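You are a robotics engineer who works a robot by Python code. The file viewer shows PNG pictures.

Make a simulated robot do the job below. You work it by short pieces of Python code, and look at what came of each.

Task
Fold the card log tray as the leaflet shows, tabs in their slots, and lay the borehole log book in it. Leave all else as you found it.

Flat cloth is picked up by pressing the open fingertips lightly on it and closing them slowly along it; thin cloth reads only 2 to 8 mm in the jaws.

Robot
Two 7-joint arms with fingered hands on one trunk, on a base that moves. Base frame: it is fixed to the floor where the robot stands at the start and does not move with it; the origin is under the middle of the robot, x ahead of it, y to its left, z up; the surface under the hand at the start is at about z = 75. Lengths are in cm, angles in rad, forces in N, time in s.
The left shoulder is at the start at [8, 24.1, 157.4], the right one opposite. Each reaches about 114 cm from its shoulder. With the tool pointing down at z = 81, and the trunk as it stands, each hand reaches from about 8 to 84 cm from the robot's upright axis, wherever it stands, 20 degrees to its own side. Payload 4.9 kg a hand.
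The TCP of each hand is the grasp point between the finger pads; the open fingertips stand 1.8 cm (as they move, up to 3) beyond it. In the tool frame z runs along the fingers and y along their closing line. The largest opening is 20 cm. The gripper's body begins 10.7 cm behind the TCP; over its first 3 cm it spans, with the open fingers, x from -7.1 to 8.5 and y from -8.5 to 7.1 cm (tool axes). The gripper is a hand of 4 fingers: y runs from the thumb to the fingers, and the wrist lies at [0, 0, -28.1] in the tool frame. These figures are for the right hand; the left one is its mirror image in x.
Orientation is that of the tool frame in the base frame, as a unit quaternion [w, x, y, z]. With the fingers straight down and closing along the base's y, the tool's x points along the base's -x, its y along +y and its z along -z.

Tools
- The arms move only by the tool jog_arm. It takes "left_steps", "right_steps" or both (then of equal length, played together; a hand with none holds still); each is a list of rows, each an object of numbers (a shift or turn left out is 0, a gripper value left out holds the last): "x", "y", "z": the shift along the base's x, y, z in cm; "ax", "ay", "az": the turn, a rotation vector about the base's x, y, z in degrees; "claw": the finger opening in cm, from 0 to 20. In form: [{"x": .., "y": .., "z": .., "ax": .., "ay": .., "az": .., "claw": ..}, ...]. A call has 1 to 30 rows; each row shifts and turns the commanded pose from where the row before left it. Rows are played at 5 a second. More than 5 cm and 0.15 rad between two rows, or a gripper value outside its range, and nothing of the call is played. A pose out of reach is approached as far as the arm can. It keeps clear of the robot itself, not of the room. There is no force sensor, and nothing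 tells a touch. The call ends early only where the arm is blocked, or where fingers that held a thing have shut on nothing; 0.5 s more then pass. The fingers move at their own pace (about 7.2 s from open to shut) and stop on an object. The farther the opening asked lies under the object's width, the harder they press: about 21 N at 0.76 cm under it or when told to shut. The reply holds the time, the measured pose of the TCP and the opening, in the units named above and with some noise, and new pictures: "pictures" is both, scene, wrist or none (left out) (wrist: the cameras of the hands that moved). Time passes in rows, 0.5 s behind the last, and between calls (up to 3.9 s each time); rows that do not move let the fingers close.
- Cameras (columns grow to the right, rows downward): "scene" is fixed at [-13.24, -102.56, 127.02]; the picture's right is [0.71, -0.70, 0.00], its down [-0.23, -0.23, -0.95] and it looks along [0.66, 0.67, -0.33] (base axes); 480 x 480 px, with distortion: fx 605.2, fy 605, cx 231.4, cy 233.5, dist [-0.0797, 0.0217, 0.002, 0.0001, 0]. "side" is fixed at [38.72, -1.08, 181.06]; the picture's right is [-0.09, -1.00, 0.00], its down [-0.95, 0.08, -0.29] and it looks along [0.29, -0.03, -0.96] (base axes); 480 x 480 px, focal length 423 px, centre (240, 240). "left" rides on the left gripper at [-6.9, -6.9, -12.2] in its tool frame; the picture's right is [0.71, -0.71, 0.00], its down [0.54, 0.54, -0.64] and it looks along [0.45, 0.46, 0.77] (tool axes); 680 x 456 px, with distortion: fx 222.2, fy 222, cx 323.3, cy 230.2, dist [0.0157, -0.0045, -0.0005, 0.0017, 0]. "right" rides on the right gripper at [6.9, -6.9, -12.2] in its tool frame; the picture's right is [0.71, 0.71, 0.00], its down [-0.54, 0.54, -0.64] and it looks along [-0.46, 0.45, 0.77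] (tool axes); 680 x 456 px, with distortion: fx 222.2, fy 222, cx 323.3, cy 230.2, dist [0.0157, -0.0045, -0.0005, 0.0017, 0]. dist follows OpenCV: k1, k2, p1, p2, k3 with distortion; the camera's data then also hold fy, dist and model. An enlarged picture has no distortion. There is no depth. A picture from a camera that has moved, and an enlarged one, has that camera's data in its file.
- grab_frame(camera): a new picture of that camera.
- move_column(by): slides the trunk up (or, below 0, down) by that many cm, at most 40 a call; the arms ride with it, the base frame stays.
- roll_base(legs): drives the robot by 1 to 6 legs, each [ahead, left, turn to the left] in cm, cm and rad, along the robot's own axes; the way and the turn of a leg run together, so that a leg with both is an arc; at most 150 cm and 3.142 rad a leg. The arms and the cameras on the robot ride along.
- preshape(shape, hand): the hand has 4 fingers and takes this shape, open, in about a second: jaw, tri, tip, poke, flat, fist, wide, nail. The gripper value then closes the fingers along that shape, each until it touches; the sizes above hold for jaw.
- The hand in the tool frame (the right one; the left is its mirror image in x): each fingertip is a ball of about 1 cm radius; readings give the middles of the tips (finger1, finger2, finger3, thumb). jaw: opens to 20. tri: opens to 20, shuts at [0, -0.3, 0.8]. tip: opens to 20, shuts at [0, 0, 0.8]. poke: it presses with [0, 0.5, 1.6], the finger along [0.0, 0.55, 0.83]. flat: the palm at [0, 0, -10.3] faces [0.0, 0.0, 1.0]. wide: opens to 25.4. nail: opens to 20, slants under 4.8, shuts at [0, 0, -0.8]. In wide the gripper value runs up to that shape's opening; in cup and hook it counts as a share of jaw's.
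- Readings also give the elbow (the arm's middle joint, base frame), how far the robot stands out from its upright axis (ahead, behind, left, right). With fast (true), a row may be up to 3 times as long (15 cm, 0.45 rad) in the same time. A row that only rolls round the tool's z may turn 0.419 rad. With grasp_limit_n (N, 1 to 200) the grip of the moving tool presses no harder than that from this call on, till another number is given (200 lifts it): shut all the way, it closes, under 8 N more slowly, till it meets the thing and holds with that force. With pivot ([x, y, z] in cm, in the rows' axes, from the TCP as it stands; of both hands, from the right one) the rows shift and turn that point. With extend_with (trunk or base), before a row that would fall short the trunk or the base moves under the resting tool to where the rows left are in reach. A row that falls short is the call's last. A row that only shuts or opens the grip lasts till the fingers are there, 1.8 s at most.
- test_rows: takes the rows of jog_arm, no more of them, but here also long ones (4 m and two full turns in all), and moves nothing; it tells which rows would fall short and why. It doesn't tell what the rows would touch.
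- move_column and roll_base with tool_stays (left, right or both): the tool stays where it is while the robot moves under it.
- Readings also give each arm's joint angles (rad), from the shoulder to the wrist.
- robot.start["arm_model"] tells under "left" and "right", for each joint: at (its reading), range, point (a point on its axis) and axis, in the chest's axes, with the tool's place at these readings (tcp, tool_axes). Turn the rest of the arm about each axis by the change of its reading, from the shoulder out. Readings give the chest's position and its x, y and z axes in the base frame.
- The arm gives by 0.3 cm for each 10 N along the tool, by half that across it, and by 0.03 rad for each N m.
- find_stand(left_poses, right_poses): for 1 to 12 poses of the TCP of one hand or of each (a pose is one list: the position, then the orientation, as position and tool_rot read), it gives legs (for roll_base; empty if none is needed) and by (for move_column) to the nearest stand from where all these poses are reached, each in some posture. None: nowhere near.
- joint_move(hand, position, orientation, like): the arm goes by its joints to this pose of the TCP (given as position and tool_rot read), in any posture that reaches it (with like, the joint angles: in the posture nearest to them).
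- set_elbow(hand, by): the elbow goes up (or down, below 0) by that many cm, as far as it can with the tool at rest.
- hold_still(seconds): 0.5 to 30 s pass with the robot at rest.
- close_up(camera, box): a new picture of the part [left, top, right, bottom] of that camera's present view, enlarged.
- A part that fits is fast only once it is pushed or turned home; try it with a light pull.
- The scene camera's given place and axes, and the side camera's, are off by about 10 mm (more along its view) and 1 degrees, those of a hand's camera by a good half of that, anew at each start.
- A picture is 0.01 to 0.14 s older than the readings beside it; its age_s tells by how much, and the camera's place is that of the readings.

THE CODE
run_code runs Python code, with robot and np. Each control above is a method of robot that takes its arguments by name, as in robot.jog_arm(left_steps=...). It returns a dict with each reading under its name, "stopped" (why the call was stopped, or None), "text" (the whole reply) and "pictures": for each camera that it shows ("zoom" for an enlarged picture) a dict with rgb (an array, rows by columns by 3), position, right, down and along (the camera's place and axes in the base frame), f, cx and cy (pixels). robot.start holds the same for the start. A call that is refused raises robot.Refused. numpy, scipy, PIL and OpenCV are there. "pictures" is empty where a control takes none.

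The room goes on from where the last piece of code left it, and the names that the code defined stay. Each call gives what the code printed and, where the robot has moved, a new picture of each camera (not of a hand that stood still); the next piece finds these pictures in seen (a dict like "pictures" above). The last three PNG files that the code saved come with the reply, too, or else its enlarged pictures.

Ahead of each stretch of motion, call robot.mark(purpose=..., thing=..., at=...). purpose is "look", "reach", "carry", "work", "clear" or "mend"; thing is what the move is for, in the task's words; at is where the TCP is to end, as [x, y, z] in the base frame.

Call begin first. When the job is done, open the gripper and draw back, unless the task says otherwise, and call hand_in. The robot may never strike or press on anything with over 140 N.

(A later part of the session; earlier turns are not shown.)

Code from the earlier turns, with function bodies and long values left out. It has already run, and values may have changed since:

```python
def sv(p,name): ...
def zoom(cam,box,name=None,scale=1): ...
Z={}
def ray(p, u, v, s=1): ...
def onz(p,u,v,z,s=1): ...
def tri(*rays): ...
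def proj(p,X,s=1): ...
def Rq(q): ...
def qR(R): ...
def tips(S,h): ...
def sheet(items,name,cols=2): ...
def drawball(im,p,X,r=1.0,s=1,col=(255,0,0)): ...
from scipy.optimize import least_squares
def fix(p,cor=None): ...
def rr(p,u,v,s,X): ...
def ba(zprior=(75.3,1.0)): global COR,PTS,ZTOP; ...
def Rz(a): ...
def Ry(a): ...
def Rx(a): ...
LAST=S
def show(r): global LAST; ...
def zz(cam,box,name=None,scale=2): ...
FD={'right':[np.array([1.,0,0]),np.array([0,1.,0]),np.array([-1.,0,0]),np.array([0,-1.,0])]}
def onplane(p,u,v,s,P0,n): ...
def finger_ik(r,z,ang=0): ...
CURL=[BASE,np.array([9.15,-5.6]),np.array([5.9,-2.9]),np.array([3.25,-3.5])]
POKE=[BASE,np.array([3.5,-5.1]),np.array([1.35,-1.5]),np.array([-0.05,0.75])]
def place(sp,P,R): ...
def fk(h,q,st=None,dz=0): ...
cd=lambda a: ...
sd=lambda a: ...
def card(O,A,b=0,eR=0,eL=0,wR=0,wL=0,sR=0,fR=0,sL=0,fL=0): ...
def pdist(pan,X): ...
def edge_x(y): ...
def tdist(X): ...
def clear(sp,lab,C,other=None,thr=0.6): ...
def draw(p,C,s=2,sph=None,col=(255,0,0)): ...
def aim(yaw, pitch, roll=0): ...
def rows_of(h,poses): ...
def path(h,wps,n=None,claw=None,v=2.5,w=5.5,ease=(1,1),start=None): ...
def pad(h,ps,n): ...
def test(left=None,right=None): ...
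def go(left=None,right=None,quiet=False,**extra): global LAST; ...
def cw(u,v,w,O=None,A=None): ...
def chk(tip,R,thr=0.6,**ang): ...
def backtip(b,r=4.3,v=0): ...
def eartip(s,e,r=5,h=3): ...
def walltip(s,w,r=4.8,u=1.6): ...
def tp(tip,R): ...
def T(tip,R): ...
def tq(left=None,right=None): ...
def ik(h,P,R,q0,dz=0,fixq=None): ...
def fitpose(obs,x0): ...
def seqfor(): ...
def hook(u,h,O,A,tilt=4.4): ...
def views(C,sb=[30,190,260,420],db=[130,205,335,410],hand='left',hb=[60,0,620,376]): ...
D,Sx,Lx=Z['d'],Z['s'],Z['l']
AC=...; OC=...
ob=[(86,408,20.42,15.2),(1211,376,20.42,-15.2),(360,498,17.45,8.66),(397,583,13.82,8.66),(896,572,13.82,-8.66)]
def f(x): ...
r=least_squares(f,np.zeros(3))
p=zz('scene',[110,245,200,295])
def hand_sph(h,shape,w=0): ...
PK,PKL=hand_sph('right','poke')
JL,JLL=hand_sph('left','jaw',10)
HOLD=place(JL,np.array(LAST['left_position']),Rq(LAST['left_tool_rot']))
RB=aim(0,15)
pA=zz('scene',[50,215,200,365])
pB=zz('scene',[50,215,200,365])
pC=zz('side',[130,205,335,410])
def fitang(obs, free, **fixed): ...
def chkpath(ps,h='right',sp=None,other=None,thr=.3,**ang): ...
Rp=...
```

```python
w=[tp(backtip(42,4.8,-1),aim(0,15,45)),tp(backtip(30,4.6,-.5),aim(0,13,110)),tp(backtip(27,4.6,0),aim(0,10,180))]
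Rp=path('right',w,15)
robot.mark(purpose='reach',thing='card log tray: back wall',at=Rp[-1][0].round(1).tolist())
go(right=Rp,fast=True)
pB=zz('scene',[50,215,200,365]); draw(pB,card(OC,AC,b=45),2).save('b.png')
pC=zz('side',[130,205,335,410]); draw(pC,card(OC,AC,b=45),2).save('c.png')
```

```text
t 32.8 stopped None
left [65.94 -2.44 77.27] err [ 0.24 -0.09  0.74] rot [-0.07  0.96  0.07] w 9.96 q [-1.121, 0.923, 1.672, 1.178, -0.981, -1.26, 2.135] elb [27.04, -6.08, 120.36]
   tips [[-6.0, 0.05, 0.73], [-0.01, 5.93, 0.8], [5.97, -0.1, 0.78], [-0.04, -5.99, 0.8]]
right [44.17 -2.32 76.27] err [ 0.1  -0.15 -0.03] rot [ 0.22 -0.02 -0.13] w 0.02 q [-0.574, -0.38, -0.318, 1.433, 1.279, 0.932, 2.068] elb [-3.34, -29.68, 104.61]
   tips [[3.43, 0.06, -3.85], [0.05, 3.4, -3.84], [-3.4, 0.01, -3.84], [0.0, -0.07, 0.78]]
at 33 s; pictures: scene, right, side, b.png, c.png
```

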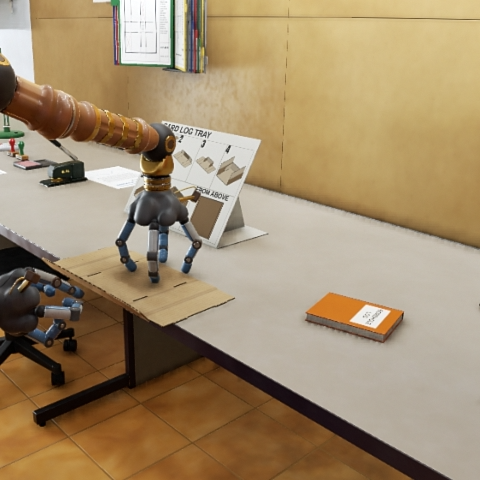

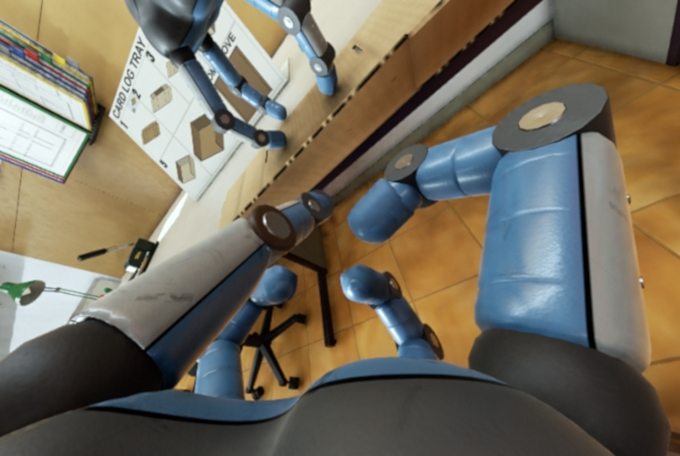

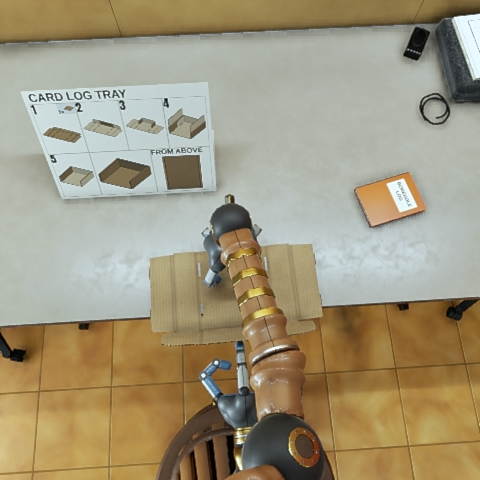

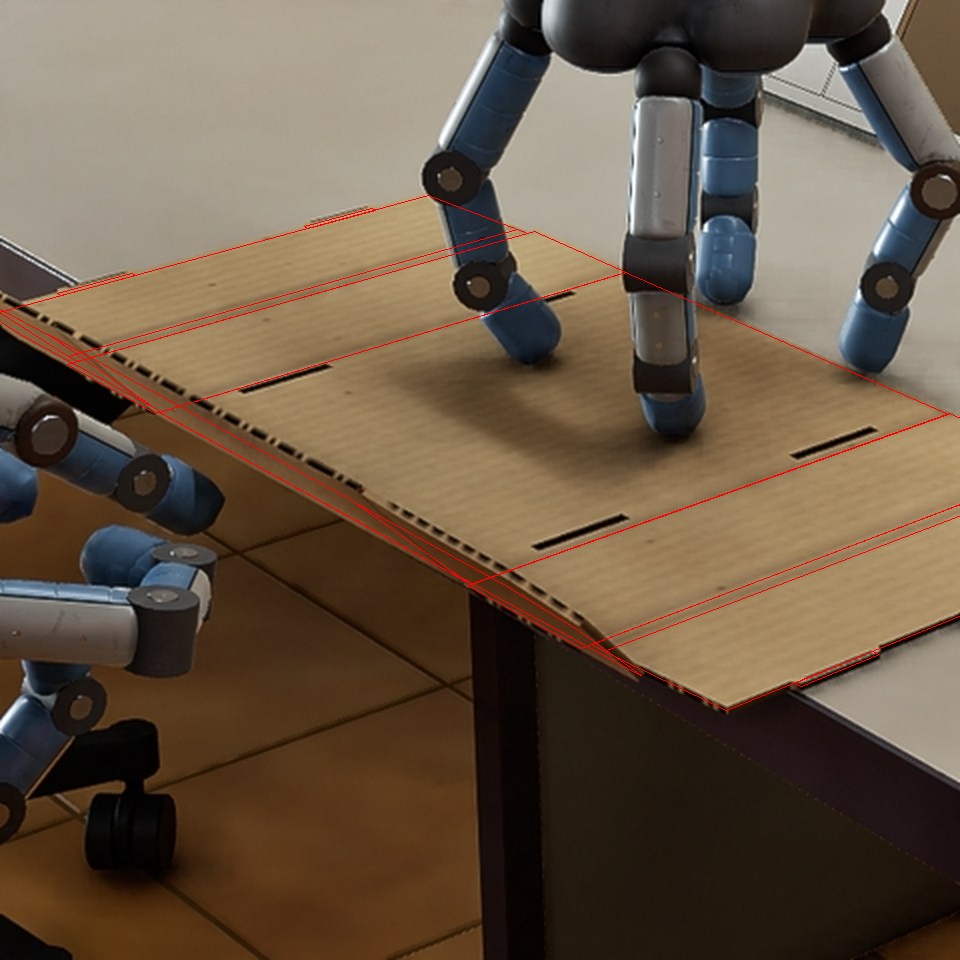

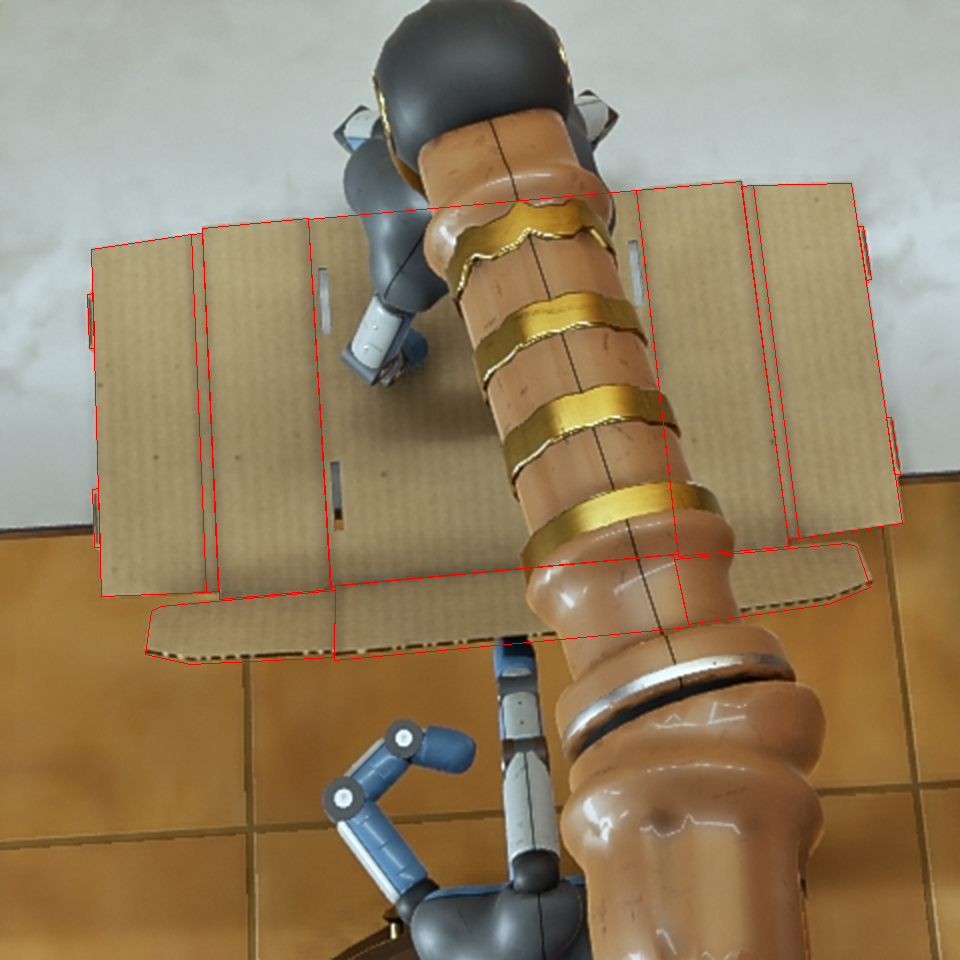

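```python
fitang([(pB,363,486,2,'back',-9,5.8),(pC,333,652,2,'back',9,5.8)],dict(b=50))
def toc(X): return Rz(AC).T@(np.asarray(X)-OC)
def backang(X):
    u,v,w=toc(X); a=.15-u; h=w-.15; return np.degrees(np.arctan2(h,a)+np.arcsin(1.2/np.hypot(a,h))),np.hypot(a,h)
spec=[(45,10),(65,10),(85,10),(100,13),(115,20),(130,27),(141,32)]
for b,p in spec: print(b,chk(backtip(b,4.4),aim(0,p,180),b=b))
Rp=path('right',[tp(backtip(b,4.4),aim(0,p,180)) for b,p in spec],16)
robot.mark(purpose='work',thing='card log tray: crease the back wall',at=Rp[-1][0].round(1).tolist())
go(right=Rp); print(backang(tips(LAST,'right')[3]))
pA=zz('scene',[50,215,200,365]); draw(pA,card(OC,AC,b=141),2,tips(LAST,'right')).save('a.png')
pC=zz('side',[130,205,335,410]); draw(pC,card(OC,AC,b=141),2).save('c.png')
```

```text
{'b': 50.29} rms 0.027
45 ['back/f3.2:0.09', 'back/tip3:0.11']
65 ['back/f3.2:0.38', 'back/tip3:0.10']
85 ['back/tip3:0.07']
100 ['back/tip3:0.06']
115 ['back/tip3:0.04']
130 ['back/tip3:0.03']
141 ['back/tip3:0.01']
t 36.5 stopped None
left [65.82 -2.47 77.27] err [ 0.12 -0.12  0.74] rot [0.29 0.98 0.18] w 9.92 q [-1.121, 0.923, 1.669, 1.178, -0.988, -1.26, 2.143] elb [26.99, -5.92, 120.3]
   tips [[-6.0, 0.05, 0.73], [0.03, 5.83, 0.75], [5.97, -0.1, 0.78], [-0.04, -5.99, 0.8]]
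right [51.39 -2.25 79.59] err [-0.09 -0.1   0.4 ] rot [ 0.32 -0.61  0.09] w 0.02 q [-0.424, -0.361, -0.271, 1.777, 2.135, 0.757, 1.162] elb [-3.35, -27.88, 104.11]
   tips [[3.43, 0.06, -3.85], [0.05, 3.4, -3.84], [-3.4, 0.01, -3.84], [-0.09, -0.19, 0.89]]
(np.float64(137.66782929834906), np.float64(4.9758396757416365))
at 36 s; pictures: scene, right, side, a.png, c.png
```

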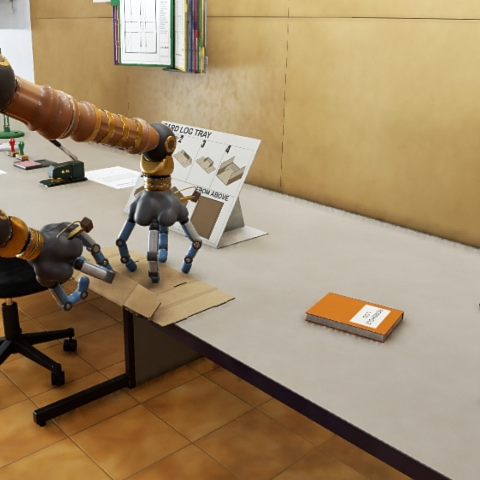

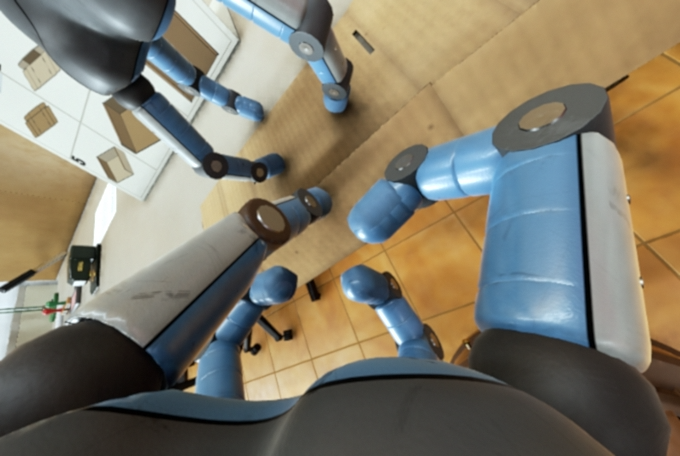

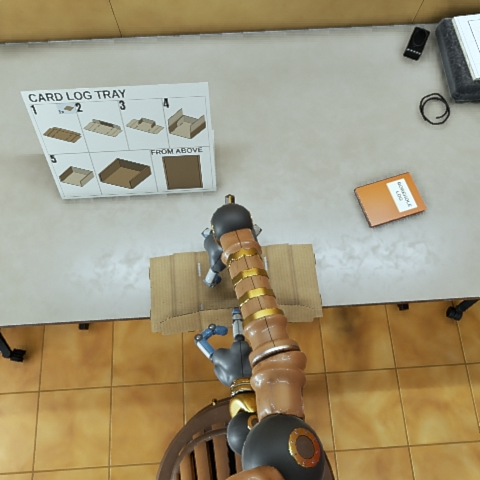

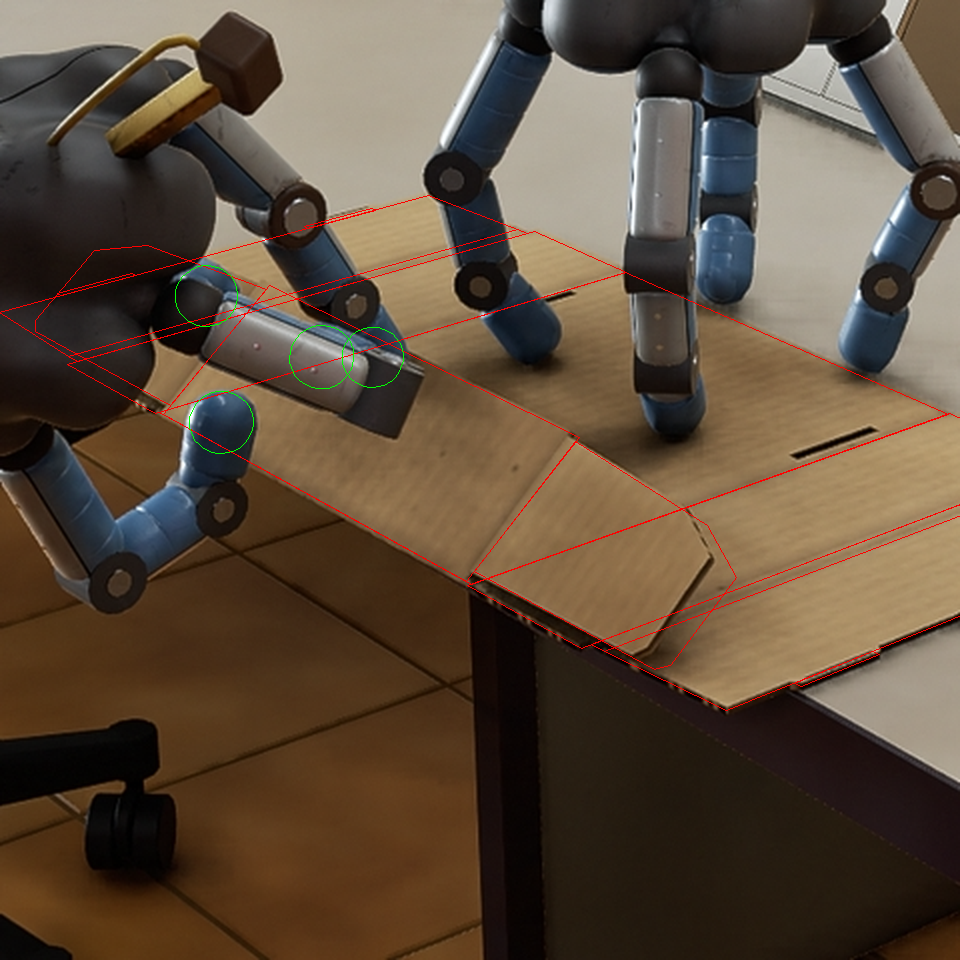

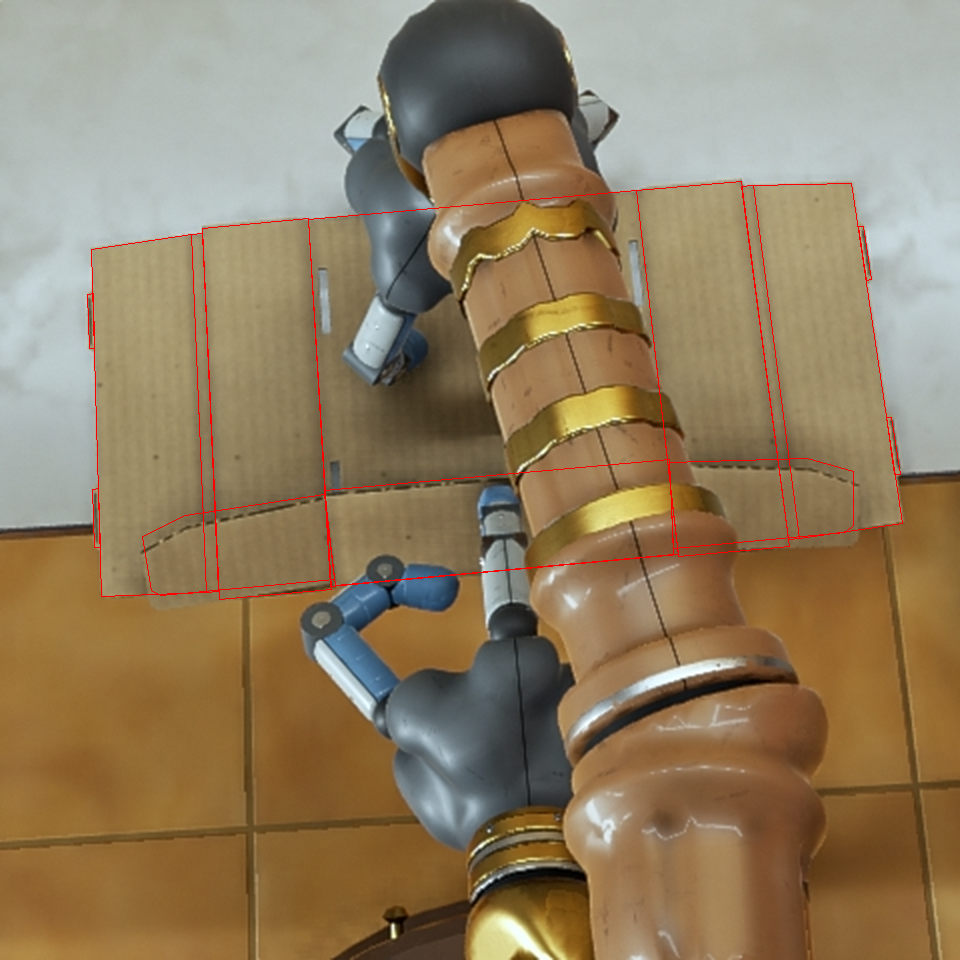

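```python
fitang([(pA,570,436,2,'back',-9,5.8),(pC,325,495,2,'back',9,5.8)],dict(b=140))
A_=path('right',[tp(backtip(144,4.3),aim(0,32,180))],2)
w=[tp(backtip(125,4.4),aim(0,32,180)),tp(backtip(105,4.4),aim(0,34,180)),tp(backtip(85,4.4,-.3),aim(0,36,180)),tp(cw(-2.9,-3,3.9),aim(0,40,180)),tp(cw(-3.4,-9,3.9),aim(0,45,180)),tp(cw(-3.2,-13.2,4),aim(0,50,180))]
Rp=A_+path('right',w,14,start=A_[-1])
print(tq(right=Rp)['text'].split('\n')[0])
robot.mark(purpose='reach',thing='card log tray: right ear',at=Rp[-1][0].round(1).tolist())
go(right=Rp)
pB=zz('scene',[50,215,200,365]); draw(pB,card(OC,AC,b=90),2).save('b.png')
pC=zz('side',[130,205,335,410]); draw(pC,card(OC,AC,b=90),2).save('c.png')
```

```text
{'b': 137.49} rms 0.075
every row is in reach
t 40.2 stopped None
left [65.82 -2.46 77.29] err [ 0.12 -0.11  0.76] rot [0.03 1.   0.43] w 9.88 q [-1.121, 0.923, 1.672, 1.182, -0.983, -1.26, 2.138] elb [27.32, -6.09, 120.28]
   tips [[-6.0, 0.05, 0.73], [0.03, 5.83, 0.75], [5.97, -0.1, 0.78], [-0.04, -5.99, 0.8]]
right [ 45.56 -15.36  79.49] err [-0.05  0.   -0.09] rot [ 0.33 -0.28  0.29] w 0.02 q [-0.524, -0.55, 0.052, 2.073, 2.789, 0.913, 0.616] elb [-9.39, -34.13, 107.16]
   tips [[3.43, 0.06, -3.85], [0.05, 3.4, -3.84], [-3.4, 0.01, -3.84], [-0.01, -0.07, 0.87]]
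at 40 s; pictures: scene, right, side, b.png, c.png
```

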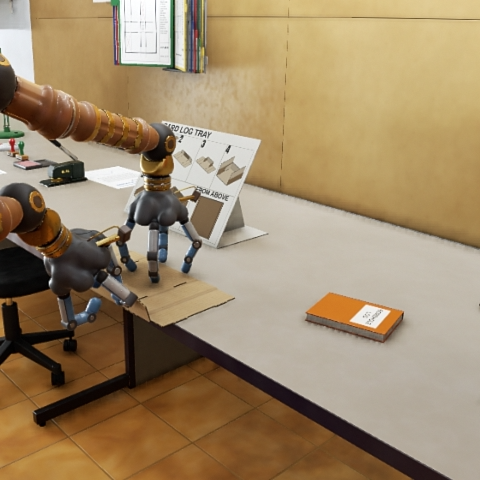

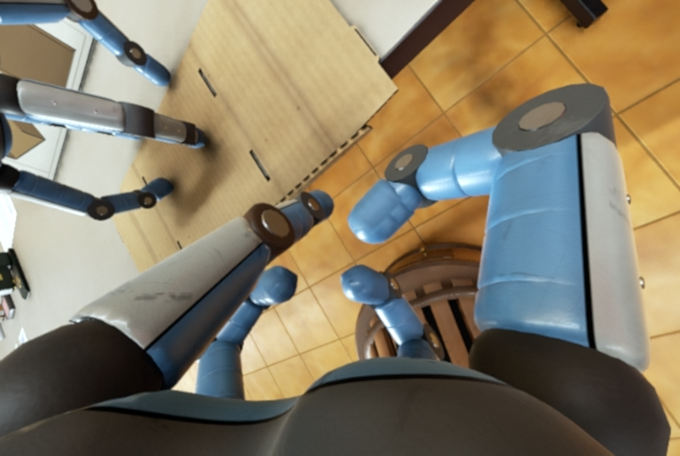

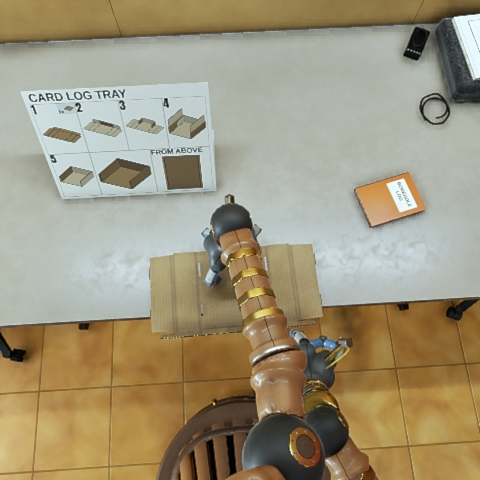

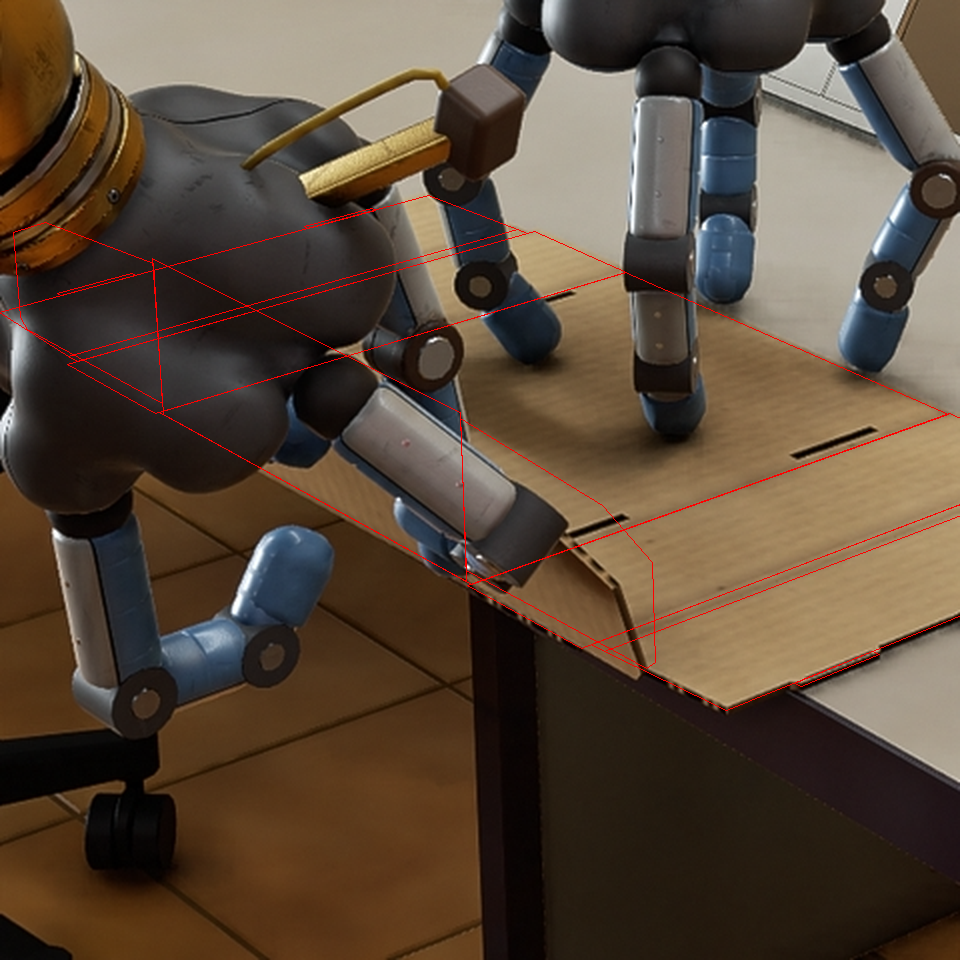

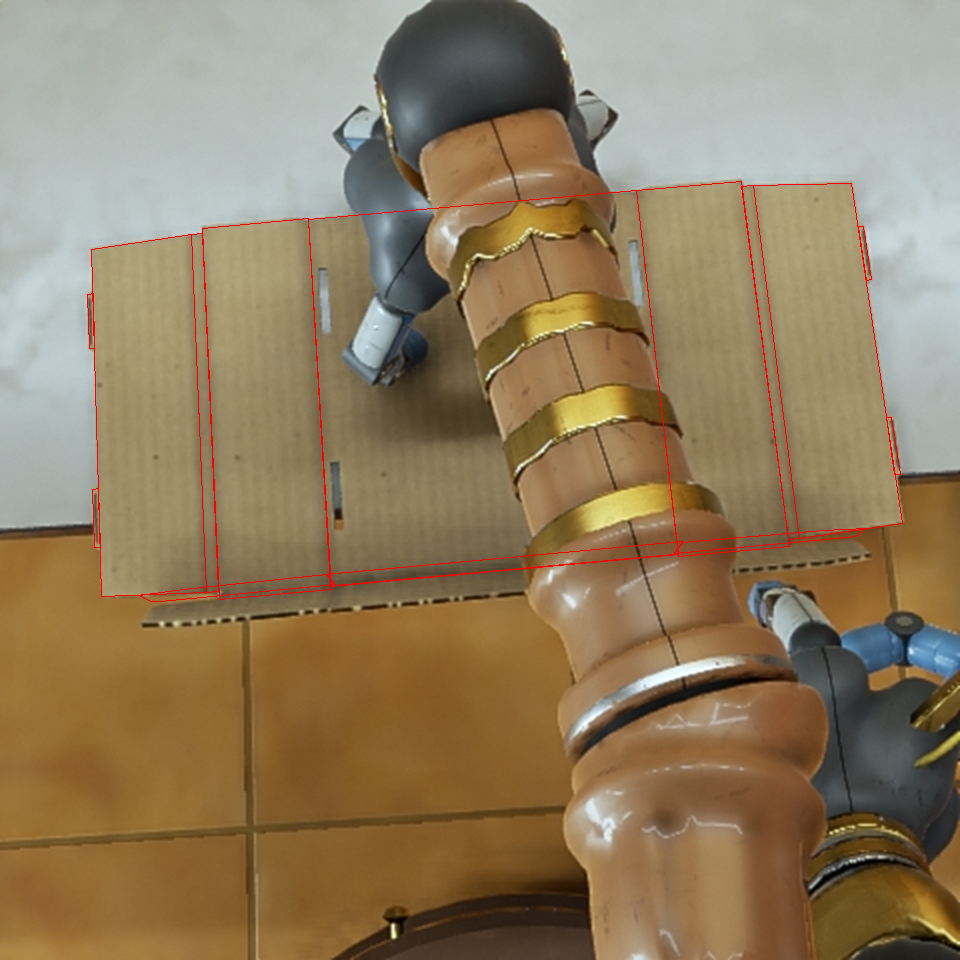

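```python
fitang([(pB,616,585,2,'earR',9.65,4.05),(pC,328,614,2,'back',9,5.8),(pC,143,624,2,'earL',9.65,4.05),(pC,870,557,2,'earR',9.65,4.05)],dict(b=70,eR=0,eL=0))
p=zz('left',[200,260,460,400],'a.png',2)
p=zz('right',[230,40,430,220],'b.png',2)
```

```text
{'b': 70.65, 'eR': -0.44, 'eL': -0.51} rms 0.032
at 40 s; pictures: a.png, b.png
```

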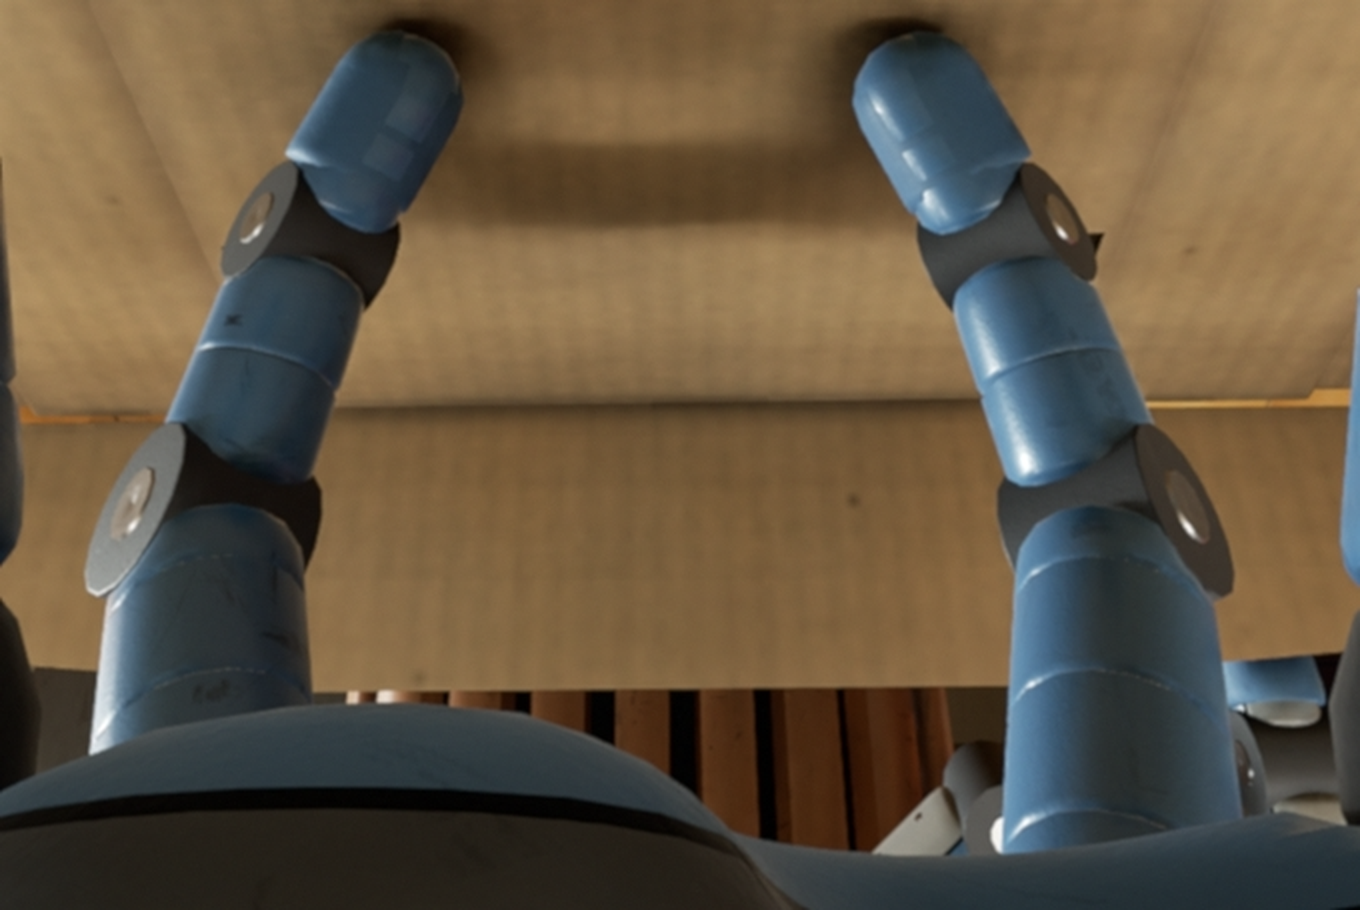

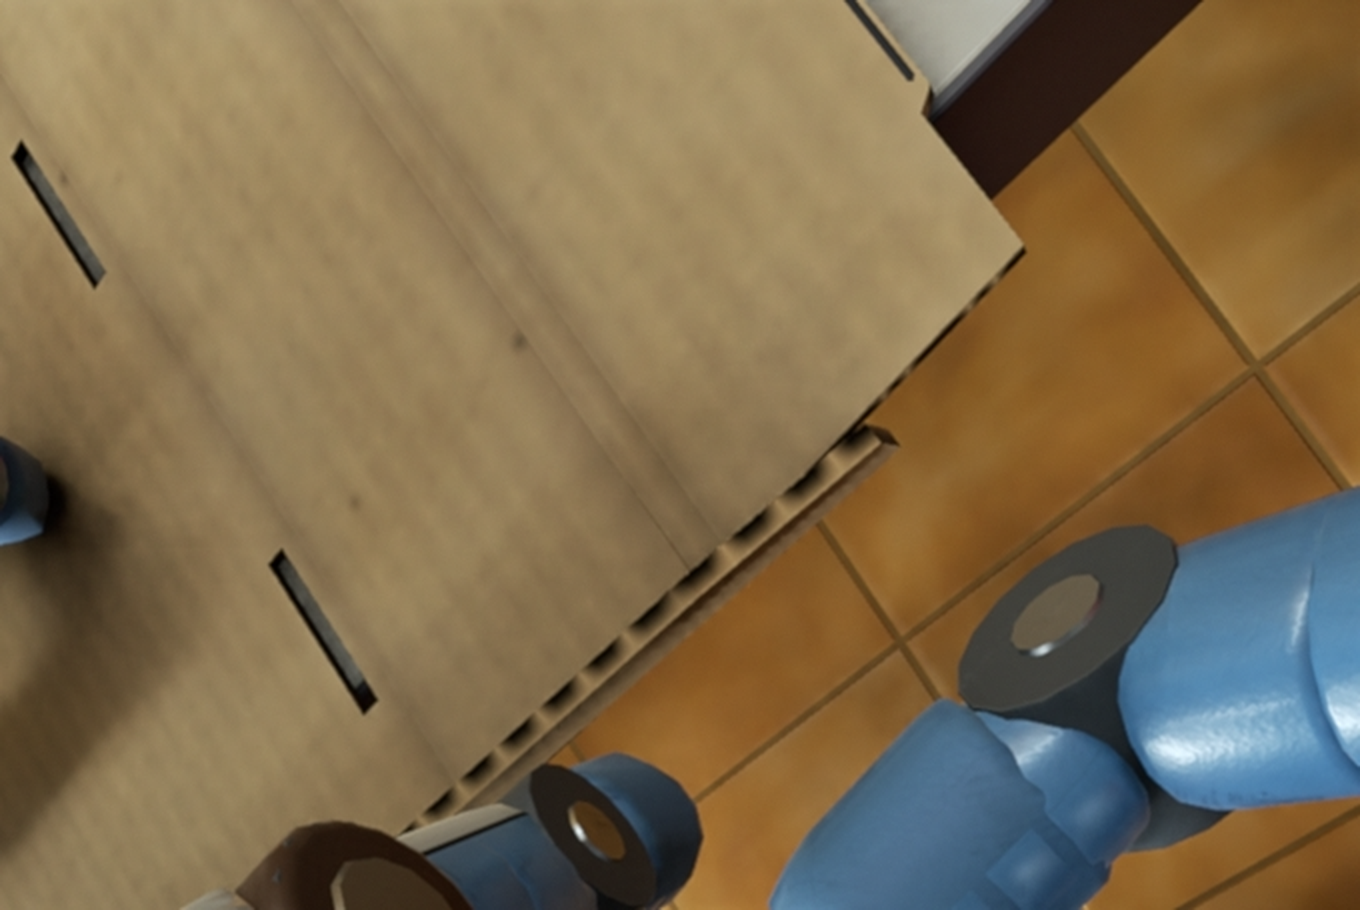

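```python
spec=[(72,36,-6.5),(95,31,-5),(120,31,-4.5),(141,35,-4.5),(160,43,-4.5),(174,50,-4.5)]
for b,p,v in spec: print(b,chk(backtip(b,4.4,v),aim(0,p,180),b=b))
Rp=path('right',[tp(backtip(b,4.4,v),aim(0,p,180)) for b,p,v in spec],18)
a=tq(right=Rp)['text'].split('\n')[0]; print(a)
robot.mark(purpose='work',thing='card log tray: crease the back wall flat',at=Rp[-1][0].round(1).tolist())
go(right=Rp); print(backang(tips(LAST,'right')[3]))
pA=zz('scene',[50,215,200,365]); draw(pA,card(OC,AC,b=172),2,tips(LAST,'right')).save('a.png')
pL=zz('left',[170,240,490,400]); draw(pL,card(OC,AC,b=172),2).save('b.png')
```

```text
72 ['back/f3.2:0.11', 'back/tip3:0.11']
95 ['back/f3.2:0.49', 'back/tip3:0.09']
120 ['back/tip3:0.05']
141 ['back/tip3:0.02']
160 ['back/tip3:-0.00']
174 ['base/tip3:0.43', 'back/tip3:-0.01']
every row is in reach
t 44.3 stopped None
left [65.71 -2.46 77.3 ] err [ 0.01 -0.11  0.77] rot [0.14 0.42 0.28] w 9.96 q [-1.119, 0.92, 1.67, 1.175, -0.981, -1.25, 2.142] elb [27.17, -5.87, 119.84]
   tips [[-6.0, 0.05, 0.73], [0.0, 5.94, 0.83], [5.97, -0.1, 0.78], [-0.04, -5.99, 0.8]]
right [52.51 -6.65 79.28] err [-0.69 -0.    1.95] rot [ 0.1  -1.07  0.21] w 0.02 q [-0.412, -0.314, -0.126, 1.902, 2.697, 0.986, 0.648] elb [-1.55, -27.57, 103.82]
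   tips [[3.43, 0.06, -3.85], [0.05, 3.4, -3.84], [-3.4, 0.01, -3.84], [-0.05, 0.52, 0.44]]
(np.float64(145.49532024355804), np.float64(4.518730055074886))
at 44 s; pictures: scene, right, side, a.png, b.png
```

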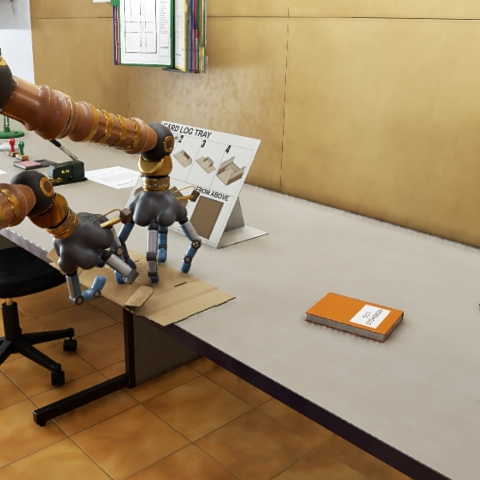

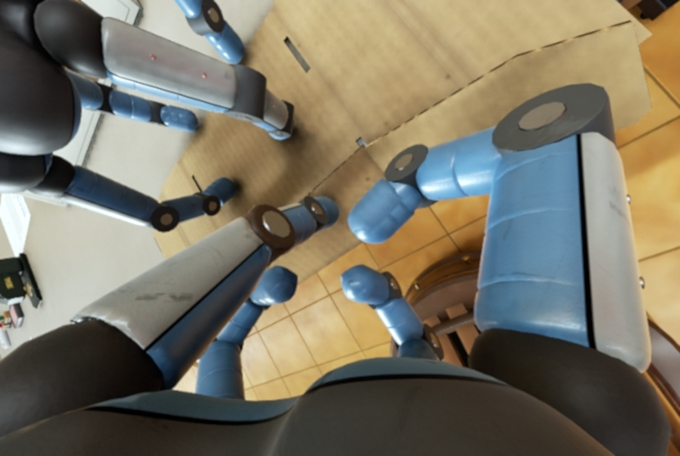

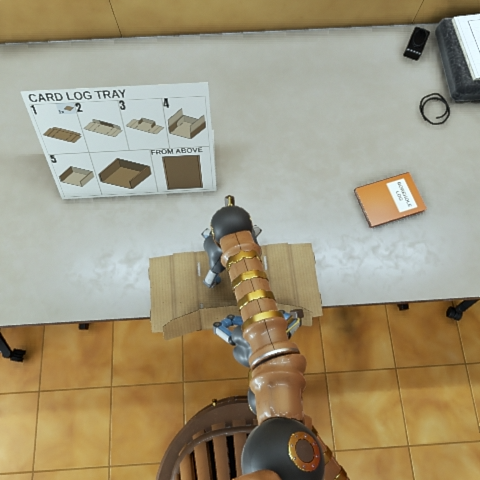

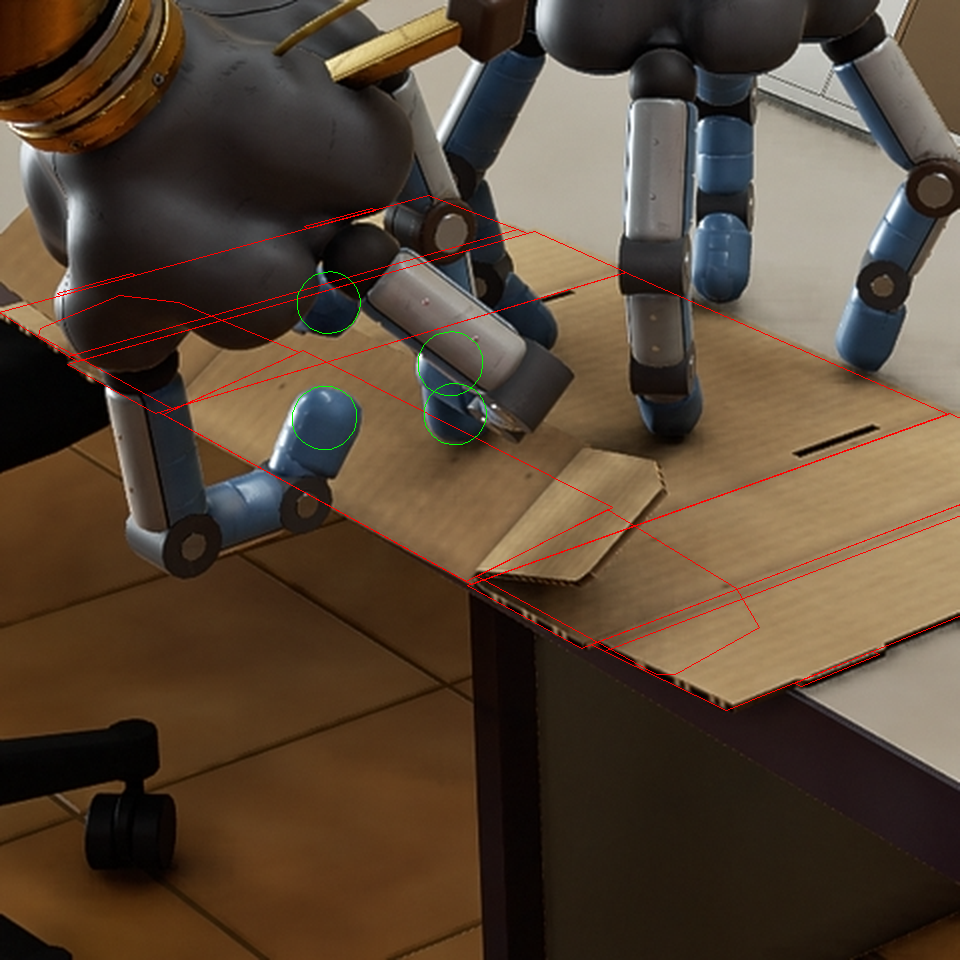

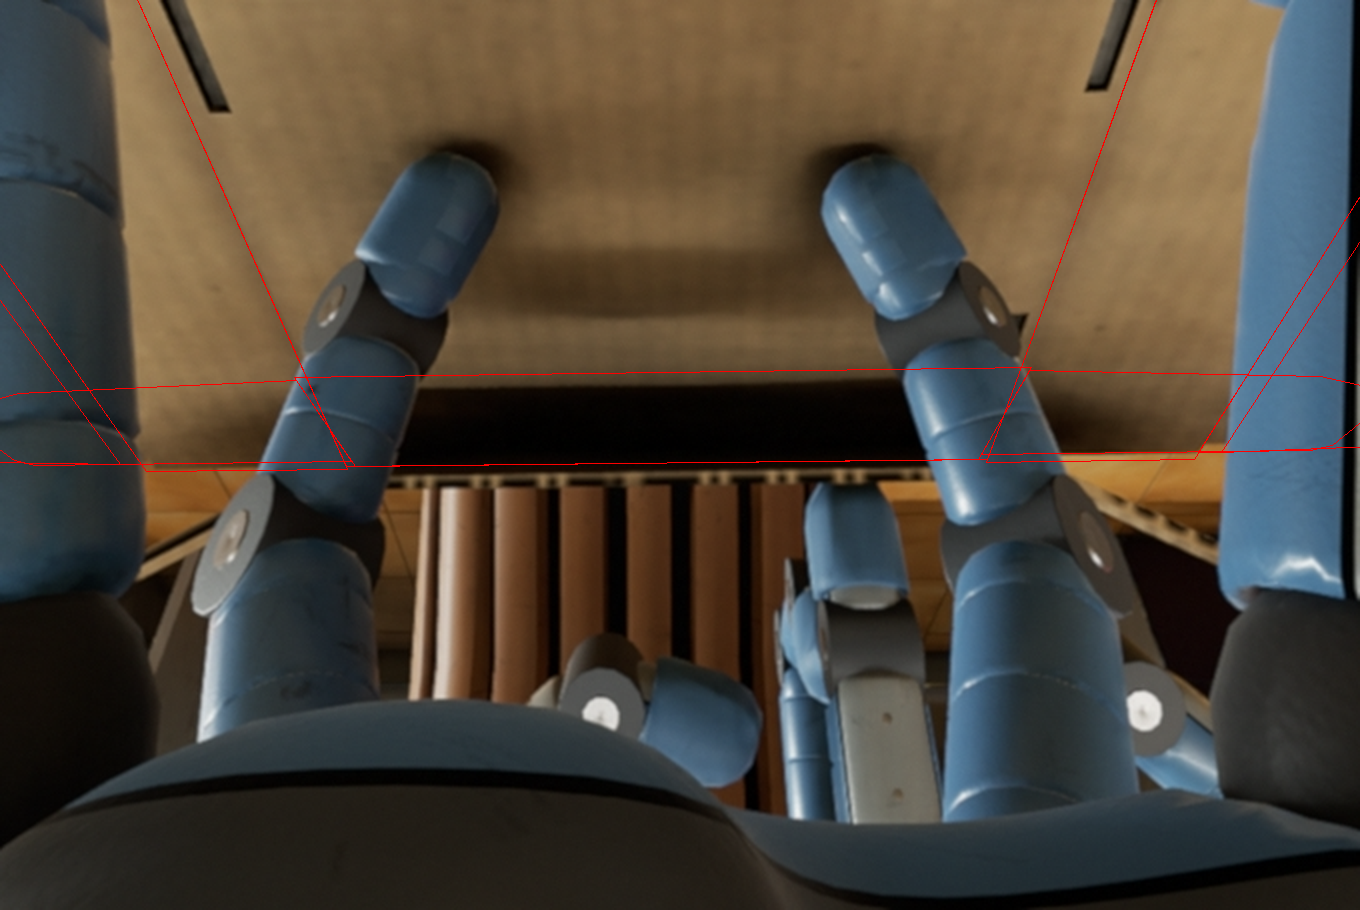

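```python
w=[tp(backtip(148,4.4,-4.5),aim(0,50,180)),tp(backtip(125,4.3,-4.5),aim(0,46,180)),tp(backtip(103,4.3,-4.5),aim(0,42,180)),tp(backtip(82,4.3,-4.8),aim(0,40,180)),tp(cw(-3.5,-7,3.8),aim(0,42,180)),tp(cw(-4.3,-13.3,3.9),aim(0,46,180))]
Rp=path('right',w,14)
print(tq(right=Rp)['text'].split('\n')[0])
robot.mark(purpose='reach',thing='card log tray: right ear',at=Rp[-1][0].round(1).tolist())
go(right=Rp)
pB=zz('scene',[50,215,200,365]); draw(pB,card(OC,AC,b=73),2).save('b.png')
pC=zz('side',[130,205,335,410]); draw(pC,card(OC,AC,b=73),2).save('c.png')
```

```text
every row is in reach
t 47.6 stopped None
left [65.75 -2.33 77.18] err [0.05 0.02 0.65] rot [0.29 0.98 0.33] w 9.98 q [-1.122, 0.922, 1.672, 1.18, -0.986, -1.26, 2.142] elb [26.8, -5.86, 120.12]
   tips [[-6.0, 0.05, 0.73], [0.05, 6.08, 0.84], [5.97, -0.1, 0.78], [-0.05, -5.89, 0.87]]
right [ 44.6  -15.45  79.41] err [ 0.13  0.02 -0.03] rot [ 0.01 -0.28  0.18] w 0.02 q [-0.478, -0.595, 0.002, 2.059, 2.684, 0.803, 0.681] elb [-11.45, -34.11, 108.18]
   tips [[3.43, 0.06, -3.85], [0.05, 3.4, -3.84], [-3.4, 0.01, -3.84], [-0.04, 0.0, 0.76]]
at 48 s; pictures: scene, right, side, b.png, c.png
```

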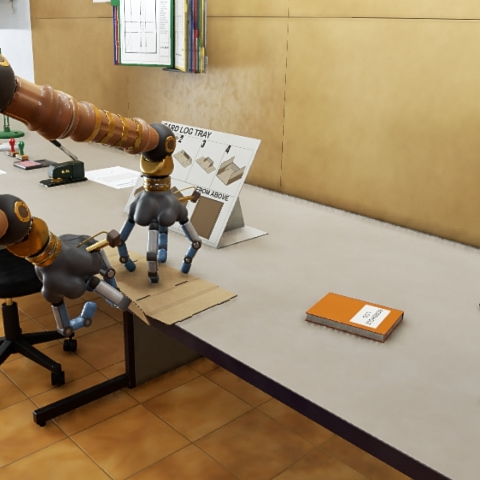

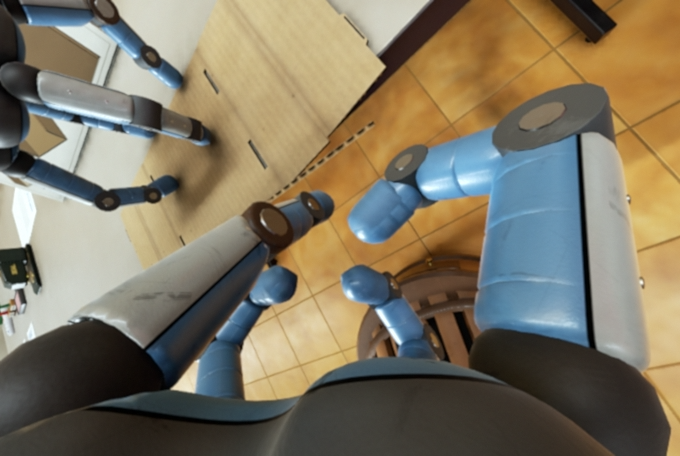

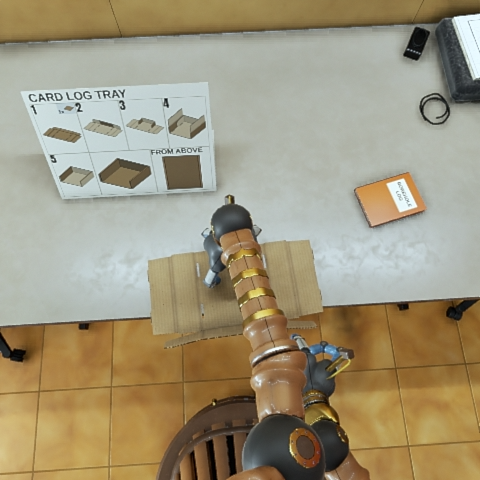

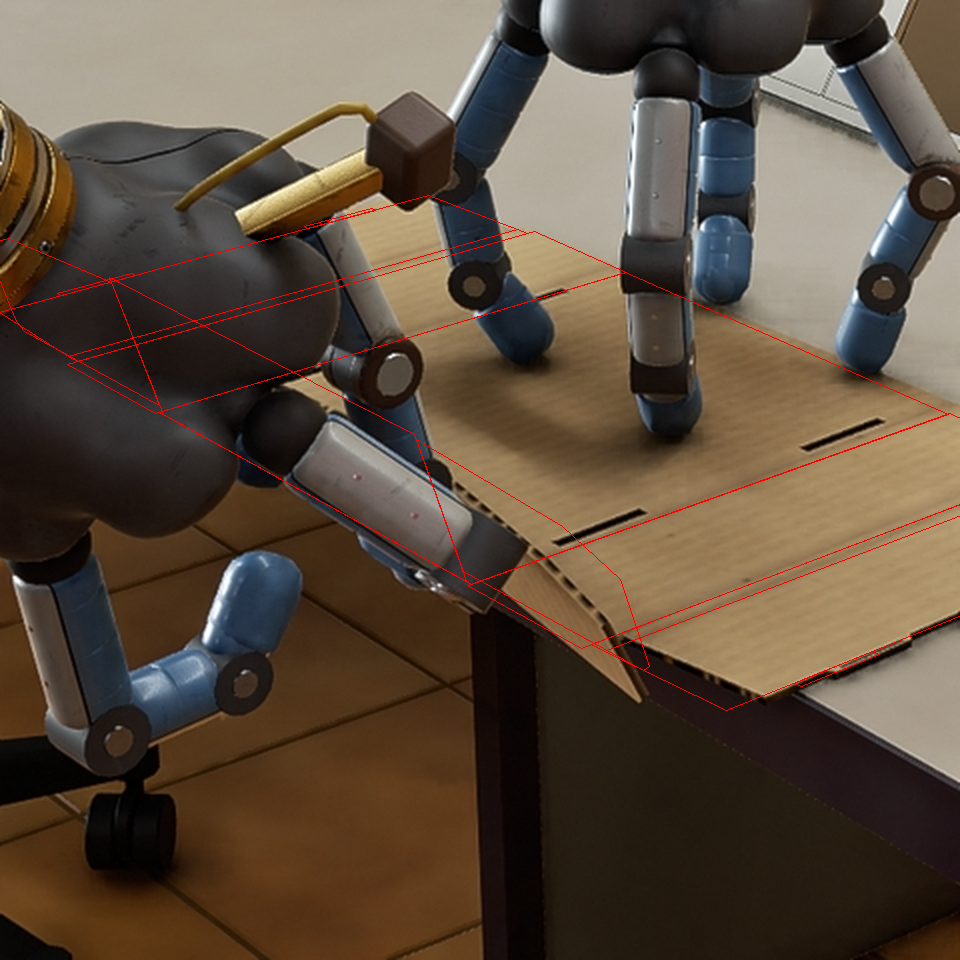

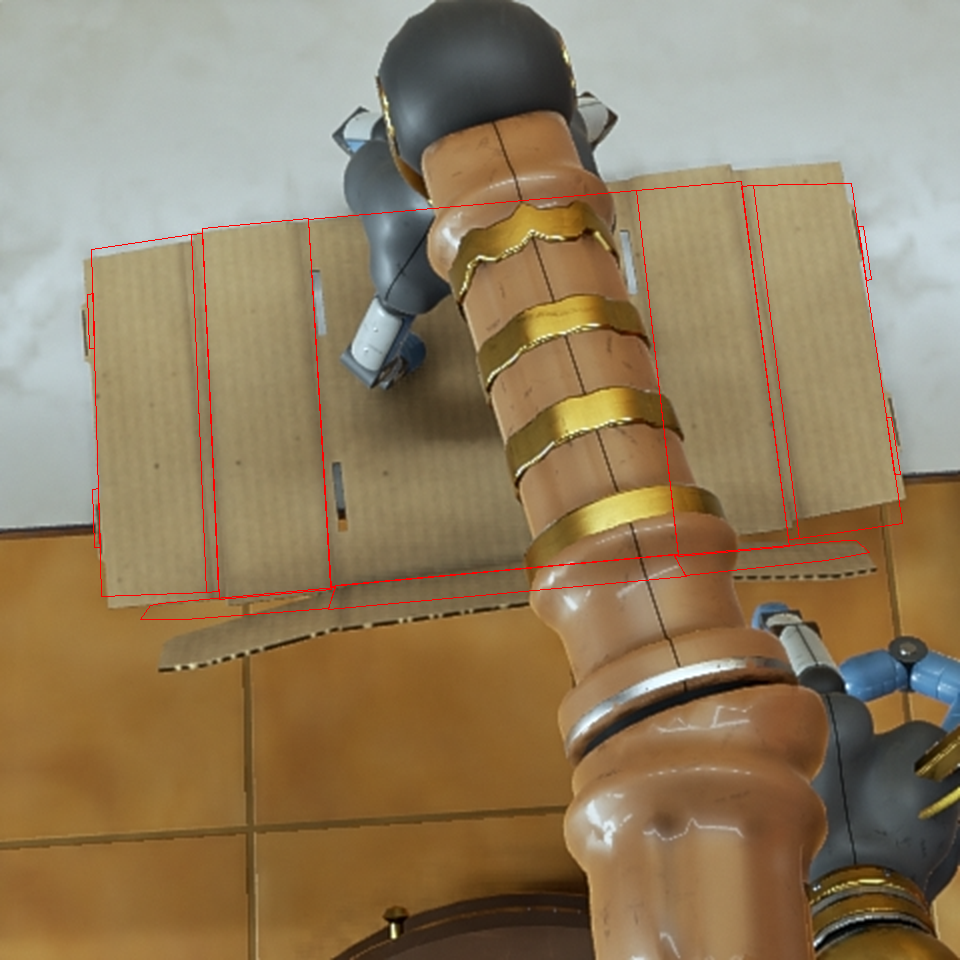

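```python
D=pC
OC,AC=fitpose([(D,84,260,2,19.74,21.35),(D,108,608,2,.7,21.35),(D,840,162,2,19.74,-21.35),(D,906,498,2,.7,-21.35),(D,315,270,2,17.45,8.66),(D,343,531,2,3.03,8.66),(pB,762,698,2,.7,-21.35),(pB,555,544,2,3.03,-8.66),(pB,882,420,2,17.45,-8.66)],[49,-2,0])
an=fitang([(pB,612,641,2,'earR',9.65,4.05),(pC,335,631,2,'back',9,5.8),(pC,159,669,2,'earL',9.65,4.05),(pC,876,571,2,'earR',9.65,4.05)],dict(b=70,eR=0,eL=0))
p=zz('left',[170,240,490,400]); draw(p,card(OC,AC,**an),2).save('a.png')
p=zz('side',[150,290,230,370],'b.png')
p=zz('right',[170,60,430,290],'c.png')
```

```text
fit [49.65 -2.52  2.58] rms 0.03356657240200607
{'b': 60.99, 'eR': -8.85, 'eL': -8.28} rms 0.173
at 48 s; pictures: a.png, b.png, c.png
```

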